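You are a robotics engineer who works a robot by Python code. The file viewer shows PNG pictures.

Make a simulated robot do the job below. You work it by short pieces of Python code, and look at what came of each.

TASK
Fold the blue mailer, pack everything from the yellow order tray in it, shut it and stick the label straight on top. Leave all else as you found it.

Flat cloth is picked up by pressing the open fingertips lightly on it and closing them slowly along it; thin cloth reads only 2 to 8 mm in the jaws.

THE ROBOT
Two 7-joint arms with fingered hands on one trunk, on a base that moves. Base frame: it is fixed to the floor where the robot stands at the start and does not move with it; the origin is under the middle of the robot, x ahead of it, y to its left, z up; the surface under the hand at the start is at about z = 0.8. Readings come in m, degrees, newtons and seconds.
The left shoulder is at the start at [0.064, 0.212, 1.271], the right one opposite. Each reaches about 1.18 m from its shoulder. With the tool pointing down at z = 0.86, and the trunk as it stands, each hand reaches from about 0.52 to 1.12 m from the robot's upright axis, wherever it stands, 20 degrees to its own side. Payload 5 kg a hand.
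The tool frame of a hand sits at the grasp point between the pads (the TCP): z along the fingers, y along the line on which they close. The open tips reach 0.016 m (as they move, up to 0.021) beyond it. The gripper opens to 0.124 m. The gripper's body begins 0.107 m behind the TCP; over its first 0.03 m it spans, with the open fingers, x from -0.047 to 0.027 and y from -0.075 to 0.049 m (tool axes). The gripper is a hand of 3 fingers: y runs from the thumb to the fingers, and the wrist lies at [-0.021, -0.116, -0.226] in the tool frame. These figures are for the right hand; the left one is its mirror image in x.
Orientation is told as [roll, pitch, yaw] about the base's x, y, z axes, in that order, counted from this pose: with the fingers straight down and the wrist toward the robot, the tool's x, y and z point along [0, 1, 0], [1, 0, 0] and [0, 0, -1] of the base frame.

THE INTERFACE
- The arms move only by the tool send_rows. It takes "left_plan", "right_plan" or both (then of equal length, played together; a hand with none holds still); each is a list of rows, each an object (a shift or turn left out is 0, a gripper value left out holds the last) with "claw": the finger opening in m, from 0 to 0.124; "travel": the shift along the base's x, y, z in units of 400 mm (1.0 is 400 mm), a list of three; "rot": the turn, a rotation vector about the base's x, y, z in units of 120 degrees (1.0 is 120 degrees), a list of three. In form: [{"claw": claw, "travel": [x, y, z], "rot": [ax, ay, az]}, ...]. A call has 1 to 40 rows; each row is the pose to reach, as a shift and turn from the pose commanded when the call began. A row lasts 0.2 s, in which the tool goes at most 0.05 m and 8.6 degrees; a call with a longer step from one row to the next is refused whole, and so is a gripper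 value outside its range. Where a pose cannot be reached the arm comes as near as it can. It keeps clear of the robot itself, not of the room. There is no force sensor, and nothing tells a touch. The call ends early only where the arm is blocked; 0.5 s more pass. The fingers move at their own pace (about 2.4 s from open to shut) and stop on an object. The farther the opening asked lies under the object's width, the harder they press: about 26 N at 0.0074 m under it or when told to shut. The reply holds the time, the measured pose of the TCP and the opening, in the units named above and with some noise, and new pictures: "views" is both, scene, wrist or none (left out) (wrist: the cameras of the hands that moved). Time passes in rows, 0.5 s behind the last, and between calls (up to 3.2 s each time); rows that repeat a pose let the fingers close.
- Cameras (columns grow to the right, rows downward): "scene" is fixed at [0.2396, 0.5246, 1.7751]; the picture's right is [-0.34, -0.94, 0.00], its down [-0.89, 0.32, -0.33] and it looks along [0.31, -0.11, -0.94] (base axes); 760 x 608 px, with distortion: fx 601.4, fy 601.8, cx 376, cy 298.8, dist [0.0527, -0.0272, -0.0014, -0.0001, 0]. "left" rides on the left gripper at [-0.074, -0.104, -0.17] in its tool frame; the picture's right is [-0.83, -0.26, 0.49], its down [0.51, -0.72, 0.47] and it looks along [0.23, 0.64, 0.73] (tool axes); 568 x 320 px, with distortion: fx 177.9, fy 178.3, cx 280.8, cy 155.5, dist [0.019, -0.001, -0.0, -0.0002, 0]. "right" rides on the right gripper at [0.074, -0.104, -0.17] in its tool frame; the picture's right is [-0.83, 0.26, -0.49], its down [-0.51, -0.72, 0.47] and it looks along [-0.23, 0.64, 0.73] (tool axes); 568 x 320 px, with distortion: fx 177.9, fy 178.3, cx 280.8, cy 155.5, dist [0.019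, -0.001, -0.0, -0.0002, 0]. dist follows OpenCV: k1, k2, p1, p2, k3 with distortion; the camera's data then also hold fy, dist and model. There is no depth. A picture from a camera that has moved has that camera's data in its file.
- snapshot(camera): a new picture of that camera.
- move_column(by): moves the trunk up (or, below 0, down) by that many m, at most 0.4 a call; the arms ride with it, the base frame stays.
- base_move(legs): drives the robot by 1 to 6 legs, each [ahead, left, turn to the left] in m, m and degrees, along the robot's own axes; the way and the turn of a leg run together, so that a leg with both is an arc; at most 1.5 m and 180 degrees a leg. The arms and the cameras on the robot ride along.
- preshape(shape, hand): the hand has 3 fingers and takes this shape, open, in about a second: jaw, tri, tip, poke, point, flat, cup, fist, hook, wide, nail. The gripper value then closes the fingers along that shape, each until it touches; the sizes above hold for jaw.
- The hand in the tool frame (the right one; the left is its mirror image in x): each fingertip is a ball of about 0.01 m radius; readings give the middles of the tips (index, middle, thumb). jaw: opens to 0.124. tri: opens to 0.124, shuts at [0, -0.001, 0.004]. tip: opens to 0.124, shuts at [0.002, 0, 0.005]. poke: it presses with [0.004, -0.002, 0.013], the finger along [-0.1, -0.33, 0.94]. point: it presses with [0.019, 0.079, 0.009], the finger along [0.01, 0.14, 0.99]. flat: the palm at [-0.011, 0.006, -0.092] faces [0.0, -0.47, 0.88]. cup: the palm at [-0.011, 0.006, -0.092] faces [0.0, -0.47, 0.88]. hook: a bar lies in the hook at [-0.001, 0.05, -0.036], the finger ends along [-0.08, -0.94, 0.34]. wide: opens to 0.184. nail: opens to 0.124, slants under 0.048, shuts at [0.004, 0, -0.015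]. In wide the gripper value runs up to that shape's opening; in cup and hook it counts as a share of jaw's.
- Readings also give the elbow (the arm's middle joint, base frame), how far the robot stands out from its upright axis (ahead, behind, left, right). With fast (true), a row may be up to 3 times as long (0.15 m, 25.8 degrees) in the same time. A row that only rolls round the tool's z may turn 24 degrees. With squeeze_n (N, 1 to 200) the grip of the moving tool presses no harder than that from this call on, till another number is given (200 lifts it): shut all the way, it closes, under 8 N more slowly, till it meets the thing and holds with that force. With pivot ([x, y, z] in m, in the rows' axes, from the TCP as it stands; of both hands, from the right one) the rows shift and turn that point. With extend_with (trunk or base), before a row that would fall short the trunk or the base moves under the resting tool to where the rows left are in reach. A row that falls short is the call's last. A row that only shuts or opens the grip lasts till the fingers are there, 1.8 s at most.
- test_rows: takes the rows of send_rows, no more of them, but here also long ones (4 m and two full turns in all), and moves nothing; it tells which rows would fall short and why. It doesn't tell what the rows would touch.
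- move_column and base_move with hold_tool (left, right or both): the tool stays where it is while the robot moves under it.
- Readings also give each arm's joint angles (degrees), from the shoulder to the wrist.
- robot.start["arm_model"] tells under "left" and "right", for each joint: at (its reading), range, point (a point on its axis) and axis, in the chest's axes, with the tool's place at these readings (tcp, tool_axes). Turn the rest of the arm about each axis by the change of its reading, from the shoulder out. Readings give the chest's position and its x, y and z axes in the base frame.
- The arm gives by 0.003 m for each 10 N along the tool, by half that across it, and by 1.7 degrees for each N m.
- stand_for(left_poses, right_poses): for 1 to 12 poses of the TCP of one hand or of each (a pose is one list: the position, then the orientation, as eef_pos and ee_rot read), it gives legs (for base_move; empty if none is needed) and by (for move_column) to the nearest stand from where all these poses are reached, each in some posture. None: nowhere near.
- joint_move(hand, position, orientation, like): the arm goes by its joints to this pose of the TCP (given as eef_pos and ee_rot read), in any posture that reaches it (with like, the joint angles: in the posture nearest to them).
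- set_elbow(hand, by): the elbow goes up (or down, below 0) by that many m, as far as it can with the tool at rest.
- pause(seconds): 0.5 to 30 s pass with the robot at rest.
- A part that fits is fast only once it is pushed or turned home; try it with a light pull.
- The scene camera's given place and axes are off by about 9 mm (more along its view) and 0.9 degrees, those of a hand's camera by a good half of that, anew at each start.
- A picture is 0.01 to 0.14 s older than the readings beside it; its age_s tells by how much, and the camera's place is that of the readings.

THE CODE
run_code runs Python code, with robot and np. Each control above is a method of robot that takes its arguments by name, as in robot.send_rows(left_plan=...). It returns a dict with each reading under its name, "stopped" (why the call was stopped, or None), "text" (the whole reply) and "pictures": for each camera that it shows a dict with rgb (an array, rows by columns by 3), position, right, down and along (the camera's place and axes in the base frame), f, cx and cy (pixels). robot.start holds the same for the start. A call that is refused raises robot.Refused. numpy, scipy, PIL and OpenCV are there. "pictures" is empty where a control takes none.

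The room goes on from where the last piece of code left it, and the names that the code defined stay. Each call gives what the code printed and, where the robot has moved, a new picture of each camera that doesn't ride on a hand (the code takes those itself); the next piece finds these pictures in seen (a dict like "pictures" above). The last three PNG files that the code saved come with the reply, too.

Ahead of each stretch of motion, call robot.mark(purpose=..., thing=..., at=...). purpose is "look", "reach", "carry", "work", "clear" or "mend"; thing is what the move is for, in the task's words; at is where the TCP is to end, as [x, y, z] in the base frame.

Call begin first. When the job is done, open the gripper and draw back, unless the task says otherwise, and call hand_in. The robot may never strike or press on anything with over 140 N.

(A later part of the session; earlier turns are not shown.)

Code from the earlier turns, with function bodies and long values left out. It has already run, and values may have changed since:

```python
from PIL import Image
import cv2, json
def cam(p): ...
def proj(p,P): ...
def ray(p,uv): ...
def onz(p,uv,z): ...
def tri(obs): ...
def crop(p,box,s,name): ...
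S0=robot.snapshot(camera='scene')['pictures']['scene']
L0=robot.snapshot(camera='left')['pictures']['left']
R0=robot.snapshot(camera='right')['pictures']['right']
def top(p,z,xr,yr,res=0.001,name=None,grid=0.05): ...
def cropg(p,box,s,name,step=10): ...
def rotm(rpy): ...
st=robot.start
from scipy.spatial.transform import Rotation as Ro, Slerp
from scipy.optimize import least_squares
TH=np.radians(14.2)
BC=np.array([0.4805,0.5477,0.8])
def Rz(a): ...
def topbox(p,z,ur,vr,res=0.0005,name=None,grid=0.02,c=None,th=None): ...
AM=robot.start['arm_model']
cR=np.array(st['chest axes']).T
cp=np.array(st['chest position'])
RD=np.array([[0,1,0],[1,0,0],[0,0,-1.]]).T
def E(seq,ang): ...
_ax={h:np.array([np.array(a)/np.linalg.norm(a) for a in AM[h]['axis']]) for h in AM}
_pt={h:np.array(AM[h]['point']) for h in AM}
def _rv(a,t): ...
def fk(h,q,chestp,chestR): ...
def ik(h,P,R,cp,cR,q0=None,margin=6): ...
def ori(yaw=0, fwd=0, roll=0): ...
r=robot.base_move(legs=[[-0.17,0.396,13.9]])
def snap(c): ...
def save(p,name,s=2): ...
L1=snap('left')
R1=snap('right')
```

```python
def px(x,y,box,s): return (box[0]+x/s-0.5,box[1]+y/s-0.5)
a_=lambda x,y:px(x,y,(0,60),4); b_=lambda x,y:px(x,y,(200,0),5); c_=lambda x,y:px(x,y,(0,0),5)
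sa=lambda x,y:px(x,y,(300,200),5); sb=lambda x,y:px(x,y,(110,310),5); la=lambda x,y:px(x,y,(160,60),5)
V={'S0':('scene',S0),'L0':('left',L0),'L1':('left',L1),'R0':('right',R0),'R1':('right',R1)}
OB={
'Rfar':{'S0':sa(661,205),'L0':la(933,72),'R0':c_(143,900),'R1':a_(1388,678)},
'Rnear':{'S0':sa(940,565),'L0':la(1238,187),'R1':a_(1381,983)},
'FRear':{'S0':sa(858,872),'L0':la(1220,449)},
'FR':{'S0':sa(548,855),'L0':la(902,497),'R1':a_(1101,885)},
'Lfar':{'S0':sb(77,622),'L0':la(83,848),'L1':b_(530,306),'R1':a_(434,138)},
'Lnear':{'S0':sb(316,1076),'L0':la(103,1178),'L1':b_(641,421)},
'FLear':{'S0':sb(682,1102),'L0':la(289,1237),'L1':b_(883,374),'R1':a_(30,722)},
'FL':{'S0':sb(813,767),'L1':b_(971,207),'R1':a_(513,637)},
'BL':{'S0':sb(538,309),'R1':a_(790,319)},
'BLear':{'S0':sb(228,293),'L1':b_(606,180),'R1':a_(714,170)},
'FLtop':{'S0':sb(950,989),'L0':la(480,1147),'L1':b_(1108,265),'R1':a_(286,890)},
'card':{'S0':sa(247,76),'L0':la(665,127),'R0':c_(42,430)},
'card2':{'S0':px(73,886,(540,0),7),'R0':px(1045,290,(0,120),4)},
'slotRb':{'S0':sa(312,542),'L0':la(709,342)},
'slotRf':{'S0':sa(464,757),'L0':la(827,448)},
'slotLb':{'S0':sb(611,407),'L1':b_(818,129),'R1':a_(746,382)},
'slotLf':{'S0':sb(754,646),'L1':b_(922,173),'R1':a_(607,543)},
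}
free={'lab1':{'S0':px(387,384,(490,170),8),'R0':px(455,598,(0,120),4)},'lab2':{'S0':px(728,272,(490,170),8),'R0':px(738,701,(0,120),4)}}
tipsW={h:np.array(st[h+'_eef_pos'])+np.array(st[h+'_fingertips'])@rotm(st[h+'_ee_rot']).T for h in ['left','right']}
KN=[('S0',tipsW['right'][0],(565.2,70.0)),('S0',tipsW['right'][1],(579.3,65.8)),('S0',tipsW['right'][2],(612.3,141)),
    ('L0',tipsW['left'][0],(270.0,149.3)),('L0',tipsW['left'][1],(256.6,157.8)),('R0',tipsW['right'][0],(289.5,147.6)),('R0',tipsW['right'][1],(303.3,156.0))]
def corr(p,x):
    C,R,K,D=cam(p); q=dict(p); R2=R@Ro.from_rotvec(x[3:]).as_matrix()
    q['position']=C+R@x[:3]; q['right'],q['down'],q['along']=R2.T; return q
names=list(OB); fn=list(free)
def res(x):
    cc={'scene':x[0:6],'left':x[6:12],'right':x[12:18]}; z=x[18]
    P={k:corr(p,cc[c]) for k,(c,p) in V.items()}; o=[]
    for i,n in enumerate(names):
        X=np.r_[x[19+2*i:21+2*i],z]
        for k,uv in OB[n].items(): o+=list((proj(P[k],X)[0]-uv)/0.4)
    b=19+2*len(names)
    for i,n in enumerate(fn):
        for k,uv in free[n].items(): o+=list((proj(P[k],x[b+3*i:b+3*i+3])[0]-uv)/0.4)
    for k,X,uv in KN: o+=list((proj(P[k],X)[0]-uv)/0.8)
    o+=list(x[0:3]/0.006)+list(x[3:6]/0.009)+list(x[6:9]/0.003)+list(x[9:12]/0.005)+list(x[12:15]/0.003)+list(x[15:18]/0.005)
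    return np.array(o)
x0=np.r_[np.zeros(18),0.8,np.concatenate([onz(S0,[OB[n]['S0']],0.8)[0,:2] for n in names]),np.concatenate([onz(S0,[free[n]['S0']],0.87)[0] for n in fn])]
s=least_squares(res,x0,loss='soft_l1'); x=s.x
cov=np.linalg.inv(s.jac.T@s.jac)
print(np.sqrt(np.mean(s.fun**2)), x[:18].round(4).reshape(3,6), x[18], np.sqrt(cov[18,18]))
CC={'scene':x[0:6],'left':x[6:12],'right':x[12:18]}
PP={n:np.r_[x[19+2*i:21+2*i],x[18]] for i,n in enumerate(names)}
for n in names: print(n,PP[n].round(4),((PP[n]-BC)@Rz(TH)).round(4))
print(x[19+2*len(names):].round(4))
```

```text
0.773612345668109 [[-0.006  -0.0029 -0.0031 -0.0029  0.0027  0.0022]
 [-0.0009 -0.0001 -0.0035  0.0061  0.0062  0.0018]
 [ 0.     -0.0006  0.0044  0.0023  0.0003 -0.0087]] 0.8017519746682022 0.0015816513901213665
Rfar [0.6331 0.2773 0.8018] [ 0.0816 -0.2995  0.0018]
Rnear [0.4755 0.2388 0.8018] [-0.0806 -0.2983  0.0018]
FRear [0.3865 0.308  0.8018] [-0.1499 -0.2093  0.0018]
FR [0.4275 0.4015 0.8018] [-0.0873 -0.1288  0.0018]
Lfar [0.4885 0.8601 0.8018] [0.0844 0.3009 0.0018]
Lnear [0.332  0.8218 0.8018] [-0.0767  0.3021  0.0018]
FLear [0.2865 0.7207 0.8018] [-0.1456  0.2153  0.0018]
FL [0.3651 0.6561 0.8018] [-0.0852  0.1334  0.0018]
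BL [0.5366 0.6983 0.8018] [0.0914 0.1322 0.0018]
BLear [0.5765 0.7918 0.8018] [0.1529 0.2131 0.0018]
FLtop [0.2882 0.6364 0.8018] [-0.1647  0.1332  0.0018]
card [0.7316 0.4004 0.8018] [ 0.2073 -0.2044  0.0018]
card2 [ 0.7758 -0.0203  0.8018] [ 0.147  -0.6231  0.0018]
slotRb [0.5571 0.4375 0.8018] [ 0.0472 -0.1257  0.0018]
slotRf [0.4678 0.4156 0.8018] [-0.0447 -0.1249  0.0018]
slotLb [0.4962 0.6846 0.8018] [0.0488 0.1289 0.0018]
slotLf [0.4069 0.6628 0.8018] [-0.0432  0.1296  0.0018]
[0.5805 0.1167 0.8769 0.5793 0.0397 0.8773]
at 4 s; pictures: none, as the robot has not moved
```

```python
WO=np.r_[(BC+Rz(TH)@[0.002,0.0018,0])[:2],0.8]; WT=np.radians(13.8); WR=Rz(WT)
def w2b(p): return np.array(p,float)@WR.T+WO
def b2w(p): return (np.array(p,float)-WO)@WR
def snap(c): return corr(robot.snapshot(camera=c)['pictures'][c],CC[c])
def meas(r,h): return b2w(r[h+'_eef_pos']), WR.T@rotm(r[h+'_ee_rot'])
def tipsw(r,h):
    p,R=meas(r,h); return p+np.array(r[h+'_fingertips'])@R.T
CMD={h:list(meas(r,h))+[0.124] for h in ['left','right']}
LAST=r
def dense(h,wps,vmax=0.04,wmax=7.5,start=None):
    # wps: (pos,R,claw[,step]); returns fine path with its cost in rows
    cur=CMD[h] if start is None else start; P=[cur[0]];Rs=[cur[1]];G=[cur[2]];T=[0.]
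    for w in wps:
        p=P[-1] if w[0] is None else np.array(w[0],float); R=Rs[-1] if w[1] is None else w[1]; g=G[-1] if len(w)<3 or w[2] is None else w[2]
        v=w[3] if len(w)>3 else vmax
        c=max(np.linalg.norm(p-P[-1])/v,np.degrees(Ro.from_matrix(R@Rs[-1].T).magnitude())/wmax,abs(g-G[-1])/0.0105,1e-4)
        P.append(p);Rs.append(R);G.append(g);T.append(T[-1]+c)
    return np.array(P),Rs,np.array(G),np.array(T)
def sample(d,n):
    P,Rs,G,T=d; t=np.linspace(0,T[-1],n+1)[1:]; t[-1]=T[-1]
    sl=Slerp(T,Ro.from_matrix(np.array(Rs)))(t).as_matrix()
    return [(np.array([np.interp(a,T,P[:,i]) for i in range(3)]),sl[k],float(np.interp(a,T,G))) for k,a in enumerate(t)]
def torows(h,poses,c=None):
    p0,R0_,g0=CMD[h] if c is None else c; rows=[]
    for p,R,g in poses:
        d={'travel':(WR@(p-p0)/0.4).tolist(),'rot':(WR@Ro.from_matrix(R@R0_.T).as_rotvec()/np.radians(120)).tolist()}
        if abs(g-g0)>1e-6 or any('claw' in q for q in rows): d['claw']=float(np.clip(g,0,0.124))
        rows.append(d)
    return rows
def plan(left=None,right=None,n=None,**k):
    D={h:dense(h,w,**k) for h,w in [('left',left),('right',right)] if w}
    n=n or max(1,int(np.ceil(max(d[3][-1] for d in D.values())-1e-6)))
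    return {h:sample(d,n) for h,d in D.items()}
def test(PL):
    t=robot.test_rows(**{h+'_plan':torows(h,p[:40]) for h,p in PL.items()}); print(t['text']); return t
def status(r=None):
    r=r or LAST
    print('t',r['t'],'stopped',r['stopped'])
    for h in ['left','right']:
        p,R=meas(r,h)
        print(h,'pos',p.round(4),'err mm',((p-CMD[h][0])*1000).round(1),'rot err',np.degrees(Ro.from_matrix(R@CMD[h][1].T).as_rotvec()).round(1),'w',r[h+'_gripper_width'],'q',r[h+'_joint angles'],'elbow',b2w(r[h+'_elbow']).round(2))
        print('   tips',tipsw(r,h).round(4).tolist())
def run(PL,quiet=False,**kw):
    global LAST
    n=len(next(iter(PL.values())))
    for i in range(0,n,40):
        r=robot.send_rows(**{h+'_plan':torows(h,p[i:i+40]) for h,p in PL.items()},**kw); LAST=r
        if r['stopped']:
            print('STOPPED',r['text'])
            for h,p in PL.items(): CMD[h]=list(meas(r,h))+[p[i:i+40][-1][2]]
            return r
        for h,p in PL.items(): CMD[h]=list(p[i:i+40][-1])
    extra=[l for l in r['text'].split('\n') if not any(l.startswith(s) for s in ['t:','left_','right_','trunk travel','robot x','stands out','chest '])]
    if extra: print(extra)
    if not quiet: status(r)
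    return r
def mark(purpose,thing,p): robot.mark(purpose=purpose,thing=thing,at=[float(v) for v in w2b(p).round(3)])
def chest(r=None):
    r=r or LAST; return b2w(r['chest position']), WR.T@np.array(r['chest axes']).T
def ikw(h,p,R,q0=None):
    c,cR_=chest(); q,e,er,el=ik(h,np.array(p,float),R,c,cR_,LAST[h+'_joint angles'] if q0 is None else q0)
    return q.round(0),round(e,4),round(er,1),el.round(2)
status(); print(chest())
RH=E('y',-15)@ori(90)
PL=plan(right=[((0.015,-0.06,0.07),RH,0.06),((0.015,-0.06,0.03),None,None,0.02)]); print(len(PL['right'])); test(PL)
for o in [ori(0,60),ori(0,75),ori(-15,70)]:
    print(ikw('left',(-0.34,0.06,0.03),o))
```

```text
t 4.0 stopped None
left pos [-0.3728  0.4669  0.1408] err mm [0. 0. 0.] rot err [0. 0. 0.] w 0.1237 q [-22.9, 38.5, 54.4, 143.3, 60.9, -75.3, 7.0] elbow [-0.9   0.51  0.21]
   tips [[-0.3013, 0.4579, 0.1371], [-0.3015, 0.4835, 0.1363], [-0.4446, 0.4667, 0.1383]]
right pos [-0.0324 -0.0194  0.1867] err mm [0. 0. 0.] rot err [0. 0. 0.] w 0.1238 q [59.5, 6.3, -31.2, 115.9, 4.8, -110.9, 33.2] elbow [-0.36 -0.27  0.1 ]
   tips [[0.0391, -0.01, 0.1828], [0.0396, -0.0354, 0.1818], [-0.1046, -0.02, 0.1849]]
(array([-0.67690184, -0.02416955,  0.4782    ]), array([[ 9.10658471e-01,  8.48929012e-04,  4.13215132e-01],
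       [-5.38044772e-04,  9.99962129e-01, -8.91364071e-04],
       [-4.13200000e-01,  6.00000000e-04,  9.10700000e-01]]))
15
every row is in reach
right fingertips at the last pose, as now bent (base frame): [[0.487, 0.563, 0.824], [0.511, 0.57, 0.829], [0.529, 0.426, 0.828]]
(array([ -9.,  32., -42., 131.,  76.,  52., -80.]), np.float64(0.0), np.float64(0.0), array([-0.87,  0.42,  0.11]))
(array([ -9.,  29., -40., 122.,  53.,  58., -60.]), np.float64(0.0), np.float64(0.0), array([-0.87,  0.4 ,  0.1 ]))
(array([ -25.,  -12.,    1.,  126.,  136.,  -39., -142.]), np.float64(0.0), np.float64(0.0), array([-0.99,  0.09,  0.14]))
at 4 s; pictures: scene
```

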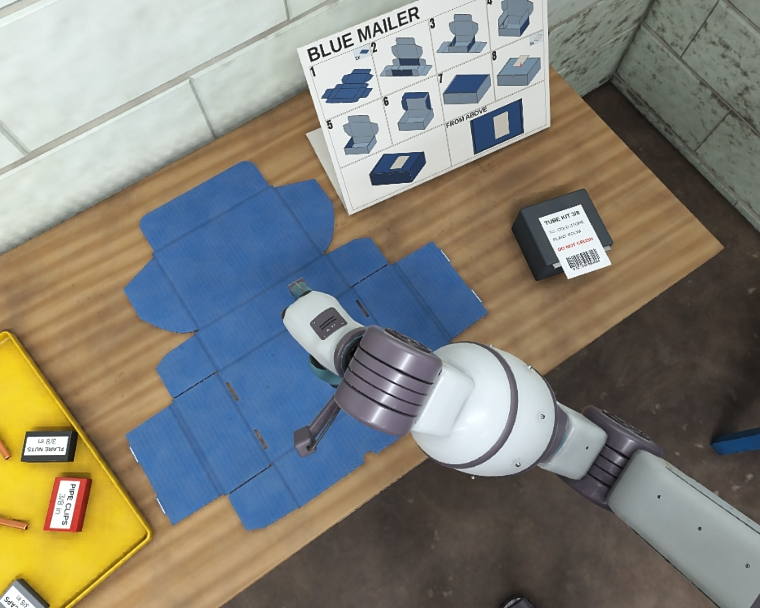

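```python
THUMB=np.array([0,-0.072,0.002])
def bytip(p,R,tip=THUMB): return np.array(p,float)-R@tip
RL=ori(-15,78)
pL=bytip((-0.305,0.07,-0.03),RL); print(pL)
PL=plan(left=[((-0.33,0.3,0.12),ori(-8,40)),(pL,RL)],right=[((0.015,-0.06,0.07),RH,0.06),((0.015,-0.06,0.03),None,None,0.02)]); print(len(PL['right'])); test(PL)
q=LAST['left_joint angles']
for p,R,g in PL['left'][::2]:
    o=ikw('left',p,R,q); q=o[0]; print(o)
```

```text
[-0.29243007  0.0666319   0.04084245]
15
left hand would fall short: row 1, 2, 3, 4, 5, 6, 7, 8, 9, 10, 11, 12, 13, 14, 15 (row 1: joint 4 at its end (1 is at the shoulder); short by 0.019 m and 4.0 degrees; another posture of the arm reaches the last pose; with extend_with the robot looks for a place from which the rows are in reach)
left fingertips at the last pose, as now bent (base frame): [[0.2, 0.534, 0.909], [0.201, 0.559, 0.909], [0.168, 0.544, 0.769]]
right fingertips at the last pose, as now bent (base frame): [[0.487, 0.563, 0.824], [0.511, 0.57, 0.829], [0.529, 0.426, 0.828]]
(array([-21.,  35.,  53., 143.,  63., -71.,   2.]), np.float64(0.0084), np.float64(2.8), array([-0.91,  0.48,  0.19]))
(array([-19.,  25.,  48., 143.,  67., -60., -11.]), np.float64(0.0199), np.float64(6.7), array([-0.93,  0.41,  0.15]))
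(array([-22.,  17.,  41., 143.,  72., -42., -27.]), np.float64(0.0235), np.float64(7.9), array([-0.97,  0.35,  0.14]))
(array([-27.,  16.,  29., 143.,  79., -22., -45.]), np.float64(0.0184), np.float64(6.3), array([-1.  ,  0.33,  0.16]))
(array([-30.,  21.,  13., 143.,  75.,  -2., -52.]), np.float64(0.0059), np.float64(2.0), array([-1.  ,  0.37,  0.18]))
(array([ -7.,  66., -37., 139.,  88.,  57., -63.]), np.float64(0.0), np.float64(0.0), array([-0.75,  0.61,  0.27]))
(array([ -6.,  50., -36., 131.,  70.,  50., -56.]), np.float64(0.0), np.float64(0.0), array([-0.8 ,  0.54,  0.17]))
(array([ -2.,  38., -38., 121.,  51.,  50., -45.]), np.float64(0.0), np.float64(0.0), array([-0.81,  0.46,  0.11]))
at 4 s; pictures: scene
```

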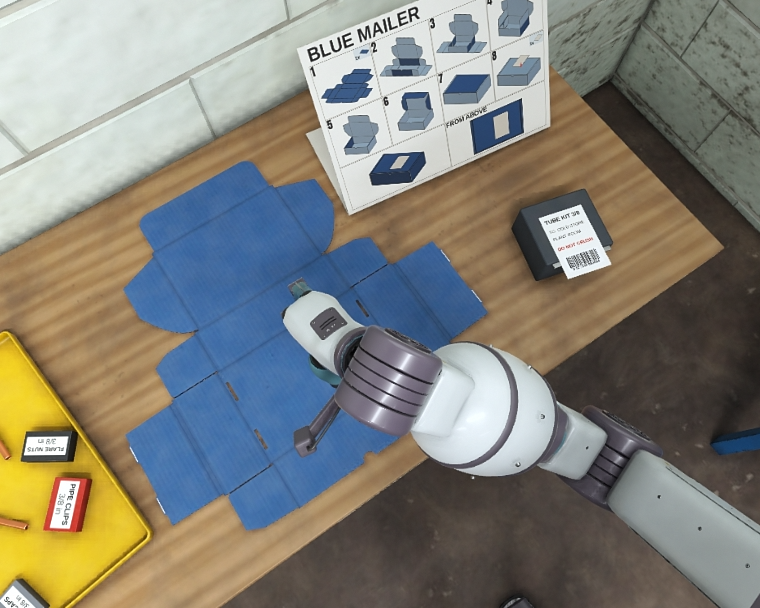

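```python
PL=plan(left=[((-0.3,0.42,0.10),ori(-3,15)),((-0.26,0.3,0.07),ori(-9,48)),(pL,RL)],right=[((0.015,-0.06,0.07),RH,0.06),((0.015,-0.06,0.03),None,None,0.02)]); print(len(PL['right'])); t=test(PL)
q=LAST['left_joint angles']
for p,R,g in PL['left'][::2]:
    o=ikw('left',p,R,q); q=o[0]; print(o)
```

```text
15
every row is in reach
left fingertips at the last pose, as now bent (base frame): [[0.2, 0.534, 0.909], [0.201, 0.559, 0.909], [0.168, 0.544, 0.769]]
right fingertips at the last pose, as now bent (base frame): [[0.487, 0.563, 0.824], [0.511, 0.57, 0.829], [0.529, 0.426, 0.828]]
(array([-20.,  36.,  49., 143.,  57., -70.,   6.]), np.float64(0.0005), np.float64(0.2), array([-0.9 ,  0.49,  0.19]))
(array([-14.,  29.,  39., 142.,  49., -59.,  -0.]), np.float64(0.0), np.float64(0.0), array([-0.89,  0.44,  0.14]))
(array([-16.,  22.,  33., 142.,  47., -43.,  -9.]), np.float64(0.0), np.float64(0.0), array([-0.92,  0.38,  0.12]))
(array([-20.,  21.,  23., 139.,  47., -21., -15.]), np.float64(0.0), np.float64(0.0), array([-0.94,  0.38,  0.13]))
(array([-21.,  24.,  11., 136.,  20.,  -1.,   6.]), np.float64(0.0), np.float64(0.0), array([-0.94,  0.39,  0.14]))
(array([ -6.,  62., -32., 133.,  86.,  52., -57.]), np.float64(0.0), np.float64(0.0), array([-0.76,  0.6 ,  0.25]))
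(array([ -5.,  48., -34., 128.,  68.,  48., -52.]), np.float64(0.0), np.float64(0.0), array([-0.8 ,  0.53,  0.16]))
(array([ -2.,  38., -38., 121.,  51.,  50., -45.]), np.float64(0.0), np.float64(0.0), array([-0.81,  0.46,  0.11]))
at 4 s; pictures: scene
```

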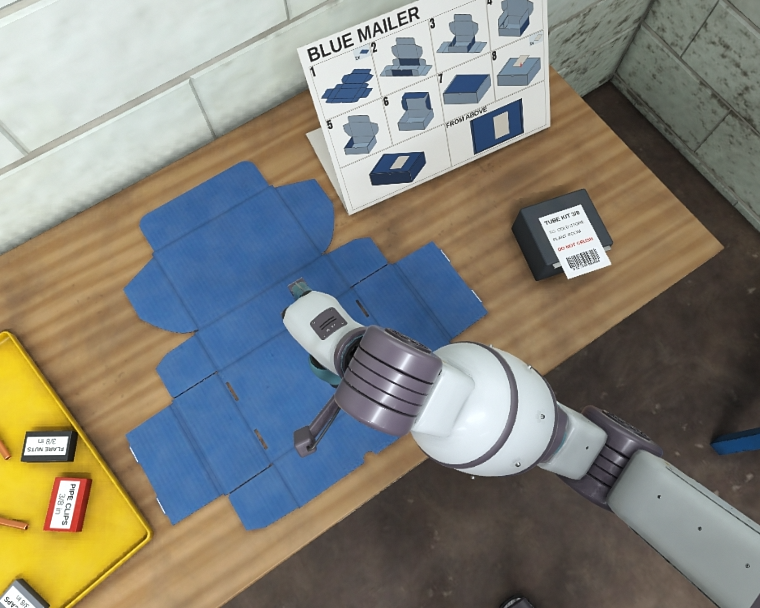

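```python
mark('reach','blue mailer',(0.015,-0.06,0.03))
run(PL)
def look(cs=('left','right'),s=2.2):
    global S,L,R_
    S=snap('scene');L=snap('left');R_=snap('right')
    for c in cs: save({'left':L,'right':R_,'scene':S}[c],f'v_{c}.png',s if c!='scene' else 1.8)
look()
```

```text
["left joints allow a turn about the tool's z of: [120.0, -50.0]", "right joints allow a turn about the tool's z of: [140.0, -150.0]"]
t 7.5 stopped None
left pos [-0.295   0.0674  0.0412] err mm [-2.6  0.8  0.4] rot err [-0.2  0.  -0.2] w 0.1237 q [-11.3, 24.5, -22.9, 121.1, 29.2, 39.6, -26.4] elbow [-0.89  0.38  0.09]
   tips [[-0.2794, 0.054, 0.1104], [-0.2717, 0.0778, 0.1111], [-0.3073, 0.0703, -0.0295]]
right pos [ 0.0168 -0.0584  0.0304] err mm [1.8 1.6 0.4] rot err [ 0.  -0.1  0.1] w 0.0595 q [63.4, 27.8, -41.8, 94.9, 65.8, -72.0, -54.7] elbow [-0.36 -0.44  0.15]
   tips [[0.0102, -0.0192, 0.0238], [0.0327, -0.0198, 0.0299], [0.0174, -0.0994, 0.0271]]
at 7 s; pictures: scene, v_left.png, v_right.png
```

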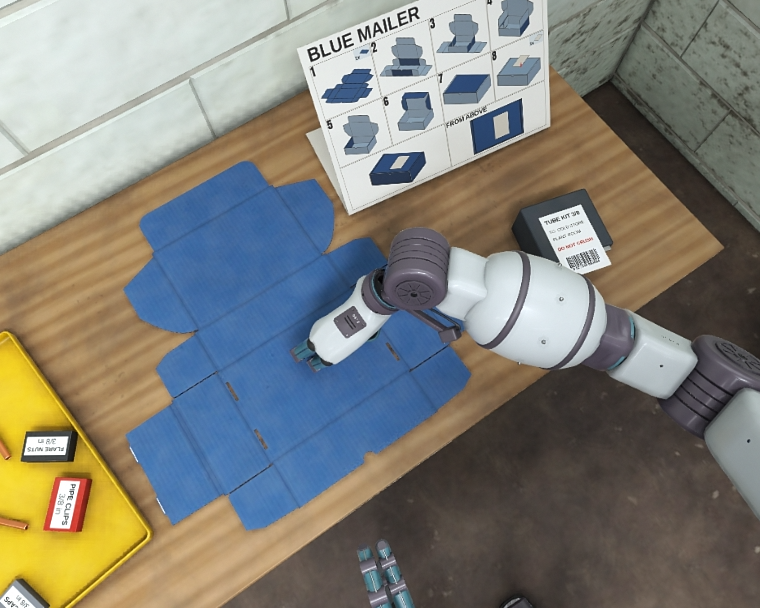

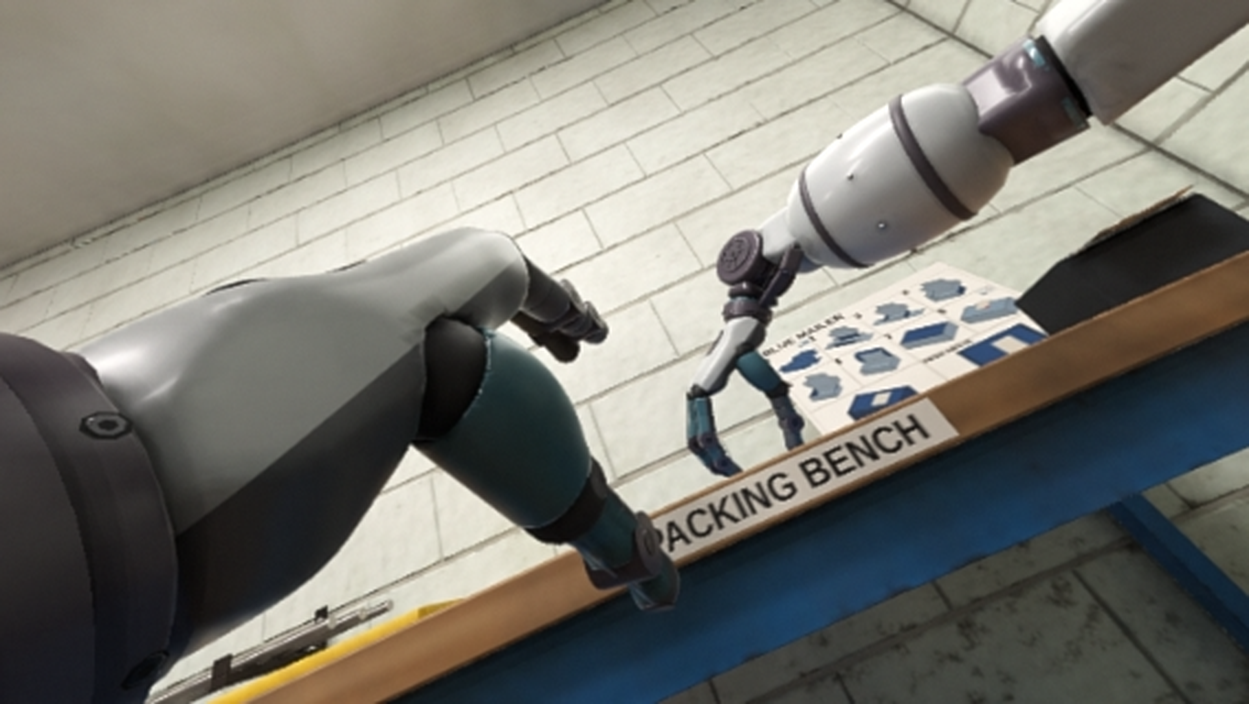

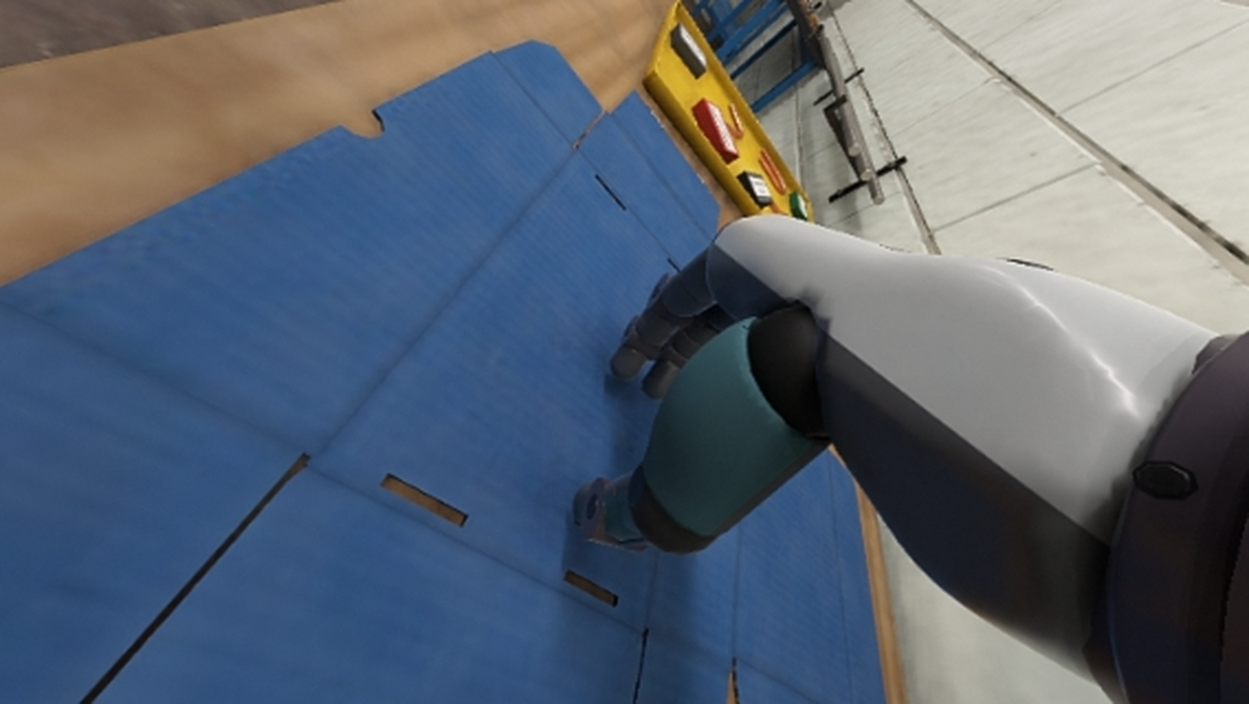

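```python
RH2=E('x',2.3)@RH
mark('work','blue mailer',(0.015,-0.06,0.0135))
run(plan(right=[((0.015,-0.06,0.0135),RH2,None,0.006)]))
print(LAST['right_fingertips'])
```

```text
["right joints allow a turn about the tool's z of: [140.0, -150.0]"]
t 8.6 stopped None
left pos [-0.2944  0.0662  0.0399] err mm [-2.  -0.4 -0.9] rot err [-0.   0.1 -0.1] w 0.1237 q [-11.3, 24.5, -22.9, 121.1, 29.2, 39.4, -26.4] elbow [-0.89  0.38  0.09]
   tips [[-0.2787, 0.0527, 0.109], [-0.271, 0.0765, 0.1098], [-0.3067, 0.0693, -0.0308]]
right pos [ 0.0145 -0.0598  0.0195] err mm [-0.5  0.2  6. ] rot err [-0.5 -0.1 -0.1] w 0.0604 q [62.1, 27.8, -41.1, 94.3, 66.7, -70.5, -55.8] elbow [-0.37 -0.44  0.14]
   tips [[0.0079, -0.0195, 0.014], [0.0305, -0.0212, 0.0203], [0.0157, -0.1017, 0.0154]]
[[0.0082, 0.0401, 0.0048], [-0.0153, 0.0386, 0.0046], [-0.0006, -0.042, 0.003]]
at 9 s; pictures: scene
```

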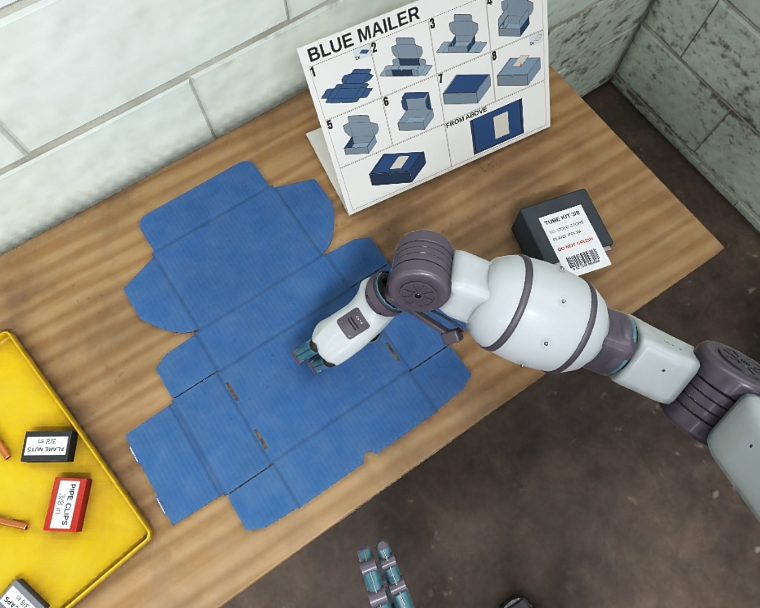

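```python
mark('work','blue mailer',(-0.145,-0.06,0.017))
run(plan(right=[((0.012,-0.06,0.017),None,None,0.005),((-0.145,-0.06,0.017),None,None,0.016)]))
look()
def tb(p,z,ur,vr,res=0.0005,name='a.png',grid=0.02): return topbox(p,0.8+z,ur,vr,res,name,grid,WO,WT)
tb(S,0.003,(-0.36,0.3),(-0.36,0.36));
```

```text
["right joints allow a turn about the tool's z of: [150.0, -220.0]"]
t 11.3 stopped None
left pos [-0.2928  0.0665  0.0408] err mm [-0.4 -0.1 -0. ] rot err [-0.   0.1  0. ] w 0.1237 q [-11.3, 24.5, -22.9, 121.2, 29.2, 39.3, -26.4] elbow [-0.89  0.38  0.09]
   tips [[-0.277, 0.053, 0.1099], [-0.2694, 0.0769, 0.1107], [-0.3051, 0.0696, -0.0299]]
right pos [-0.1422 -0.0591  0.0211] err mm [2.8 0.9 4.1] rot err [-0.5 -0.5  0.4] w 0.0612 q [49.7, 36.8, -41.0, 118.6, 60.3, -69.4, -43.5] elbow [-0.47 -0.5   0.12]
   tips [[-0.1491, -0.0189, 0.0155], [-0.1265, -0.0204, 0.022], [-0.1394, -0.1003, 0.0159]]
at 11 s; pictures: scene, v_left.png, v_right.png, a.png
```

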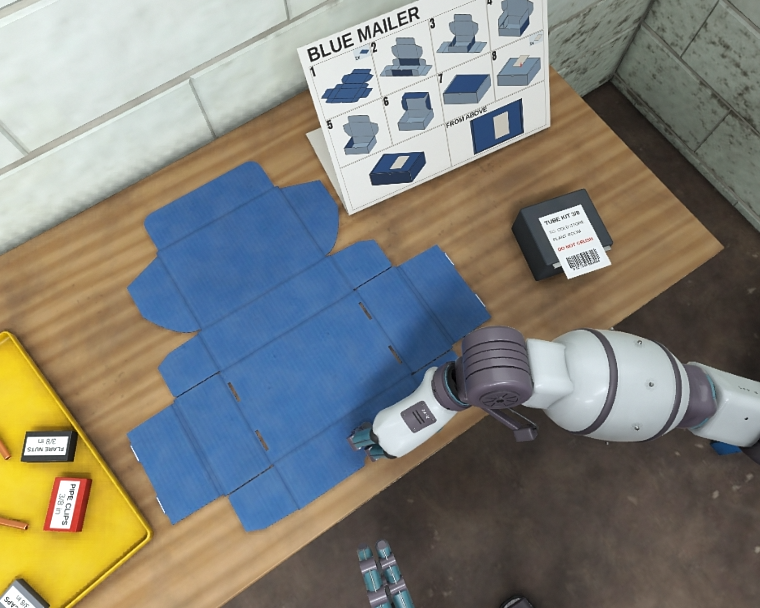

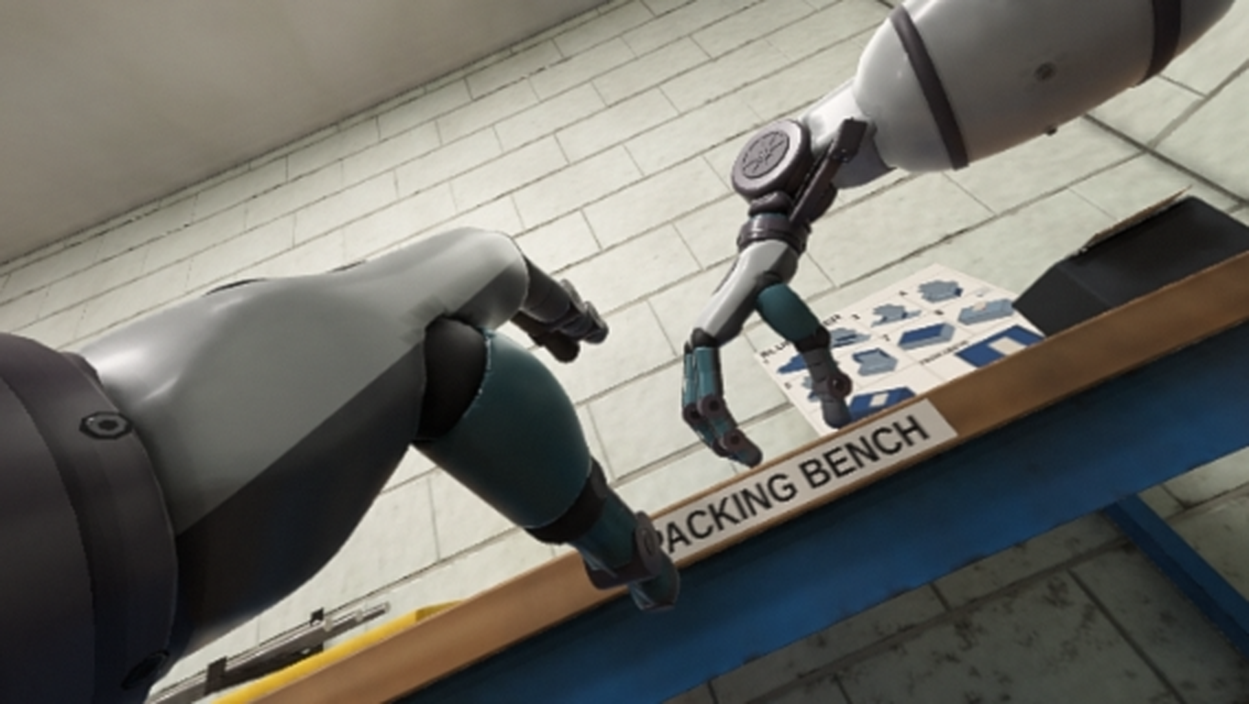

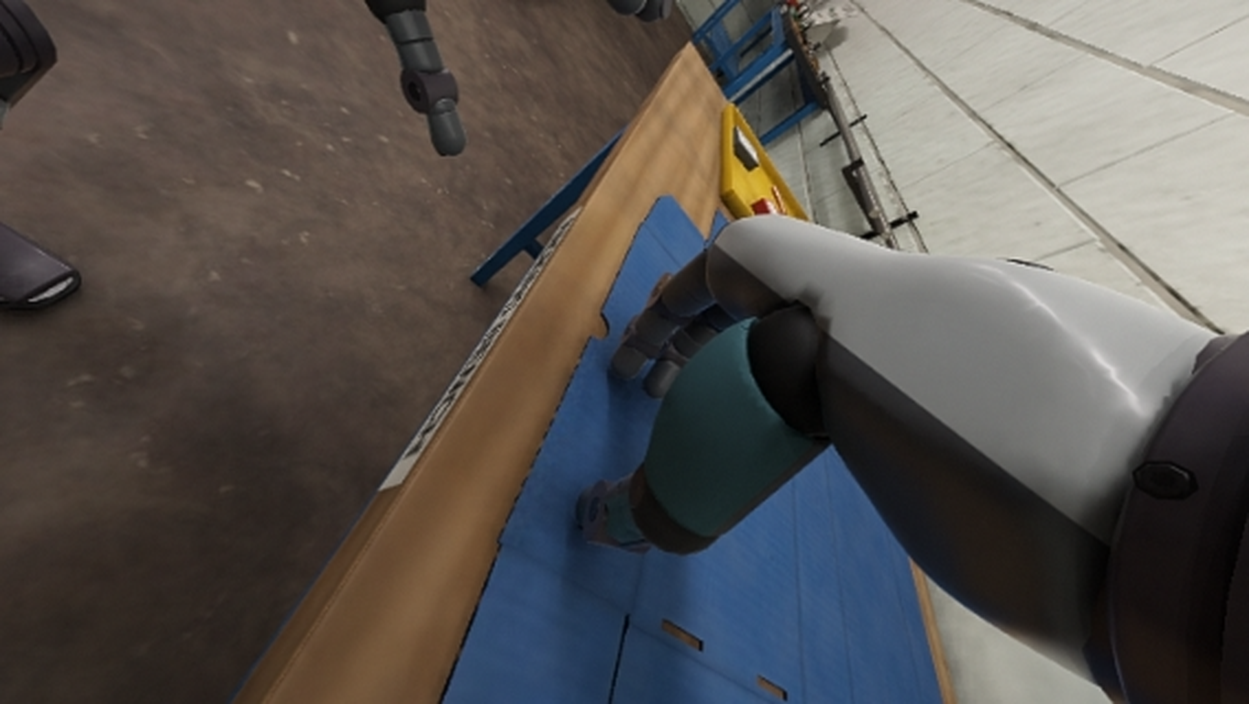

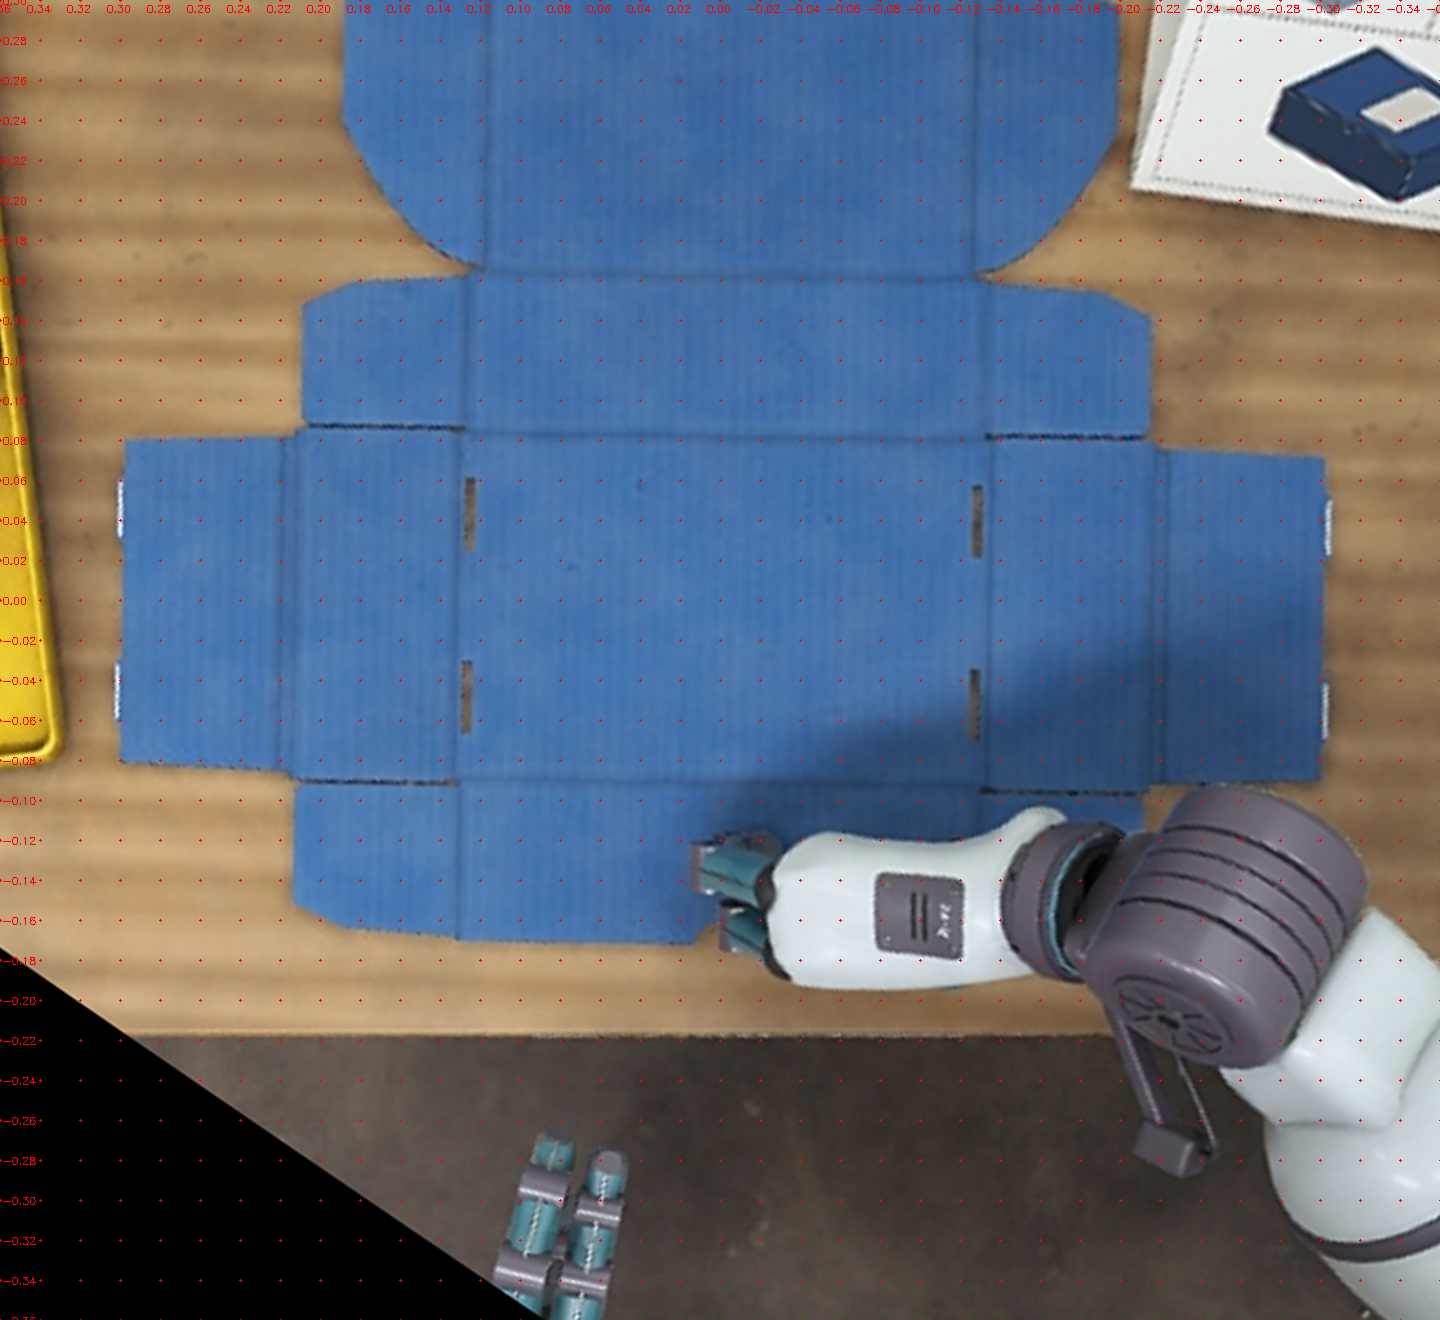

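```python
mark('reach','blue mailer front wall',(-0.16,0.07,0.04))
r=robot.preshape(shape='nail',hand='left'); LAST=r; print(r['left_fingertips'],r['left_gripper_width'])
RN=ori(0,20)
PL=plan(left=[((-0.24,0.07,0.085),ori(-8,55),0.09),((-0.17,0.07,0.06),ori(0,25),0.05),((-0.163,0.07,0.035),RN,0.044,0.015)],
        right=[((-0.14,-0.06,0.032),None,None,0.01),((0.01,-0.06,0.032),None,None,0.025),((0.015,-0.06,0.0175),None,None,0.005)])
t=test(PL)
if 'every row' in t['text']:
    run(PL); look(); print(LAST['left_fingertips'])
```

```text
[[0.0001, 0.071, 0.0035], [0.0138, -0.0034, -0.0508], [-0.0002, -0.0718, 0.0024]] 0.1164
every row is in reach
left fingertips at the last pose, as now bent (base frame): [[0.372, 0.594, 0.856], [0.282, 0.586, 0.881], [0.241, 0.562, 0.808]]
right fingertips at the last pose, as now bent (base frame): [[0.496, 0.533, 0.811], [0.518, 0.538, 0.818], [0.522, 0.457, 0.812]]
["left joints allow a turn about the tool's z of: [0.0, -40.0]", "right joints allow a turn about the tool's z of: [120.0, -150.0]"]
t 18.0 stopped None
left pos [-0.1629  0.0687  0.034 ] err mm [ 0.1 -1.3 -1. ] rot err [-0.   0.1  0.2] w 0.0422 q [19.1, 18.2, -26.7, 135.1, 163.6, 73.2, -146.7] elbow [-0.67  0.32  0.01]
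   tips [[-0.1377, 0.065, 0.0586], [-0.1862, 0.0819, 0.0863], [-0.1977, 0.0654, 0.0386]]
right pos [ 0.0146 -0.0588  0.0211] err mm [-0.4  1.2  3.6] rot err [-0.3  0.  -0.2] w 0.06 q [62.5, 28.1, -41.5, 94.4, 67.0, -70.2, -55.6] elbow [-0.37 -0.44  0.15]
   tips [[0.0076, -0.019, 0.0159], [0.0307, -0.0203, 0.022], [0.0154, -0.0994, 0.0161]]
[[-0.0038, 0.0321, -0.0145], [0.0133, -0.0041, -0.0571], [-0.0032, -0.0311, -0.0162]]
at 18 s; pictures: scene, v_left.png, v_right.png
```

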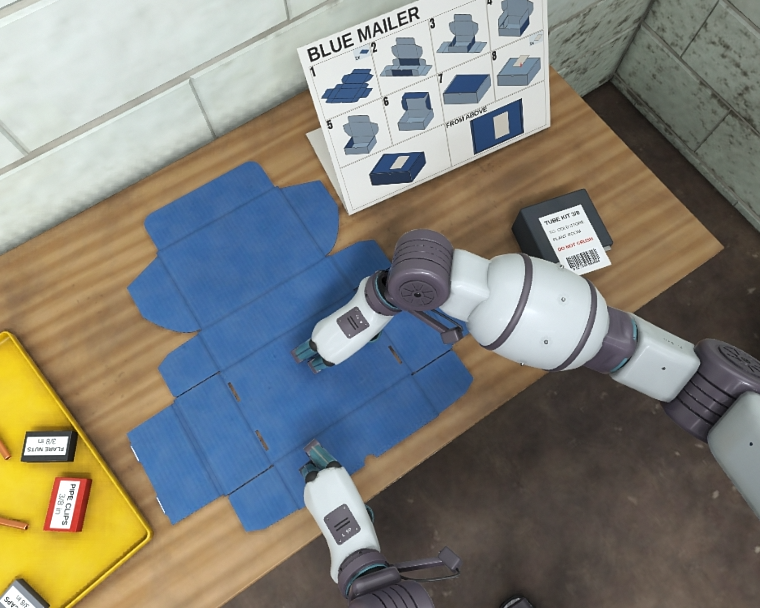

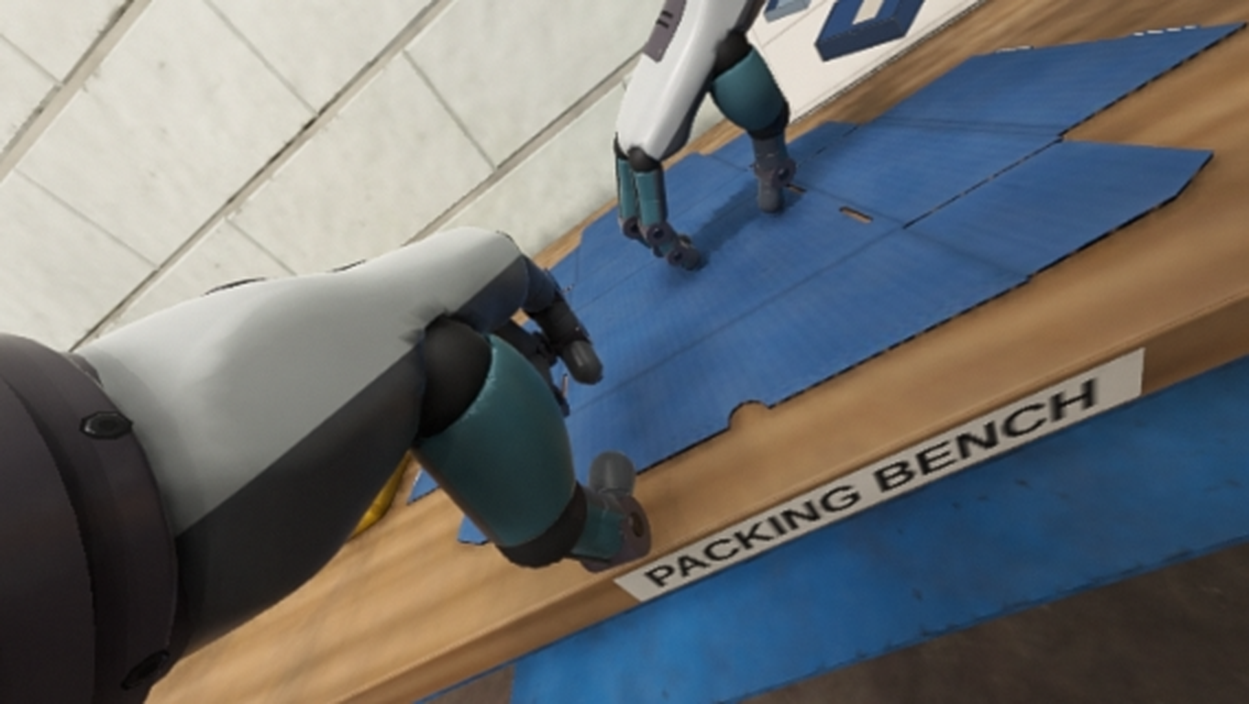

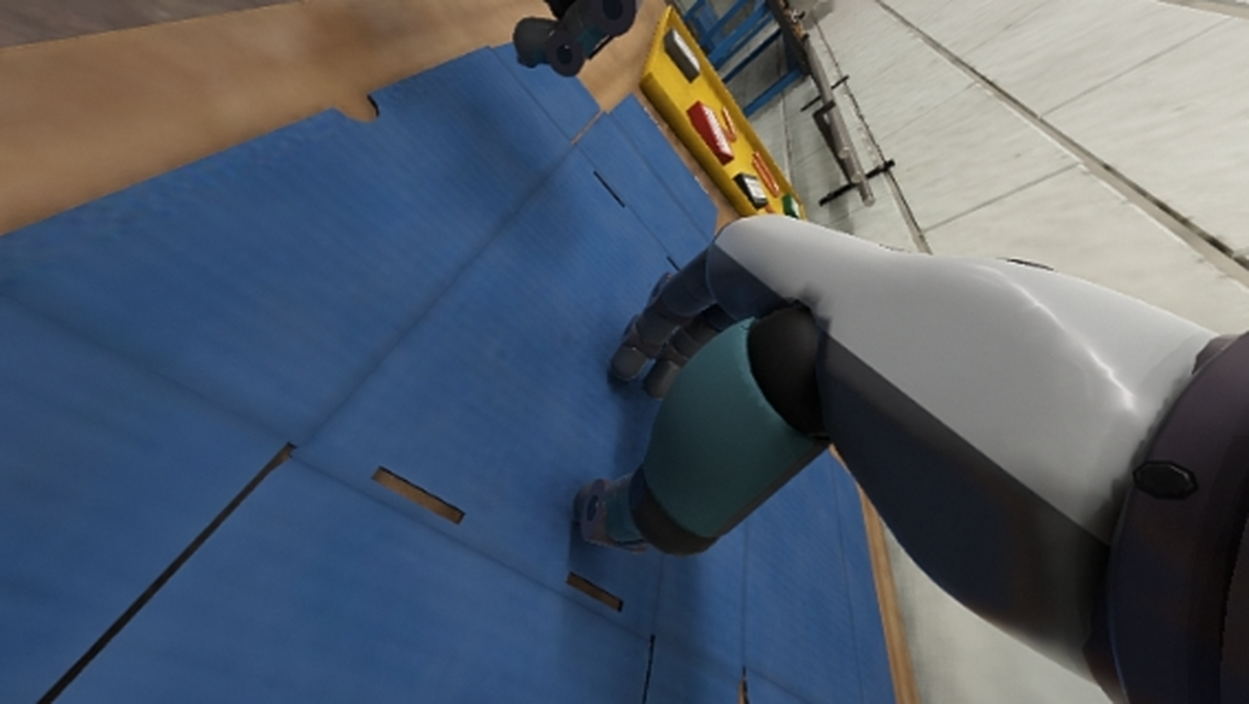

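```python
def over(p,box,s,name,pts=(),lines=(),gamma=0.6):
    im=Image.fromarray((255*(p['rgb']/255.)**gamma).astype(np.uint8)).crop(box)
    im=np.array(im.resize((int(im.width*s),int(im.height*s)),Image.BICUBIC))
    f=lambda uv:(int((uv[0]-box[0]+.5)*s),int((uv[1]-box[1]+.5)*s))
    for X in pts: cv2.circle(im,f(proj(p,w2b(X))[0]),3,(255,0,0),-1)
    for Ls in lines:
        Ls=np.array(Ls); Ls=np.concatenate([np.linspace(a,b,6) for a,b in zip(Ls[:-1],Ls[1:])])
        ok=((w2b(Ls)-p['position'])@p['along'])>0.03
        uv=np.clip(proj(p,w2b(Ls)),-2000,2000)
        for i in range(len(uv)-1):
            if ok[i] and ok[i+1]: cv2.line(im,f(uv[i]),f(uv[i+1]),(255,255,0),1,cv2.LINE_AA)
    Image.fromarray(im).save(name)
T=tipsw(LAST,'left')
over(R_,(210,0,310,60),12,'a.png',T)
over(L,(210,100,330,270),7,'b.png',T)
```

```text
at 18 s; pictures: a.png, b.png
```

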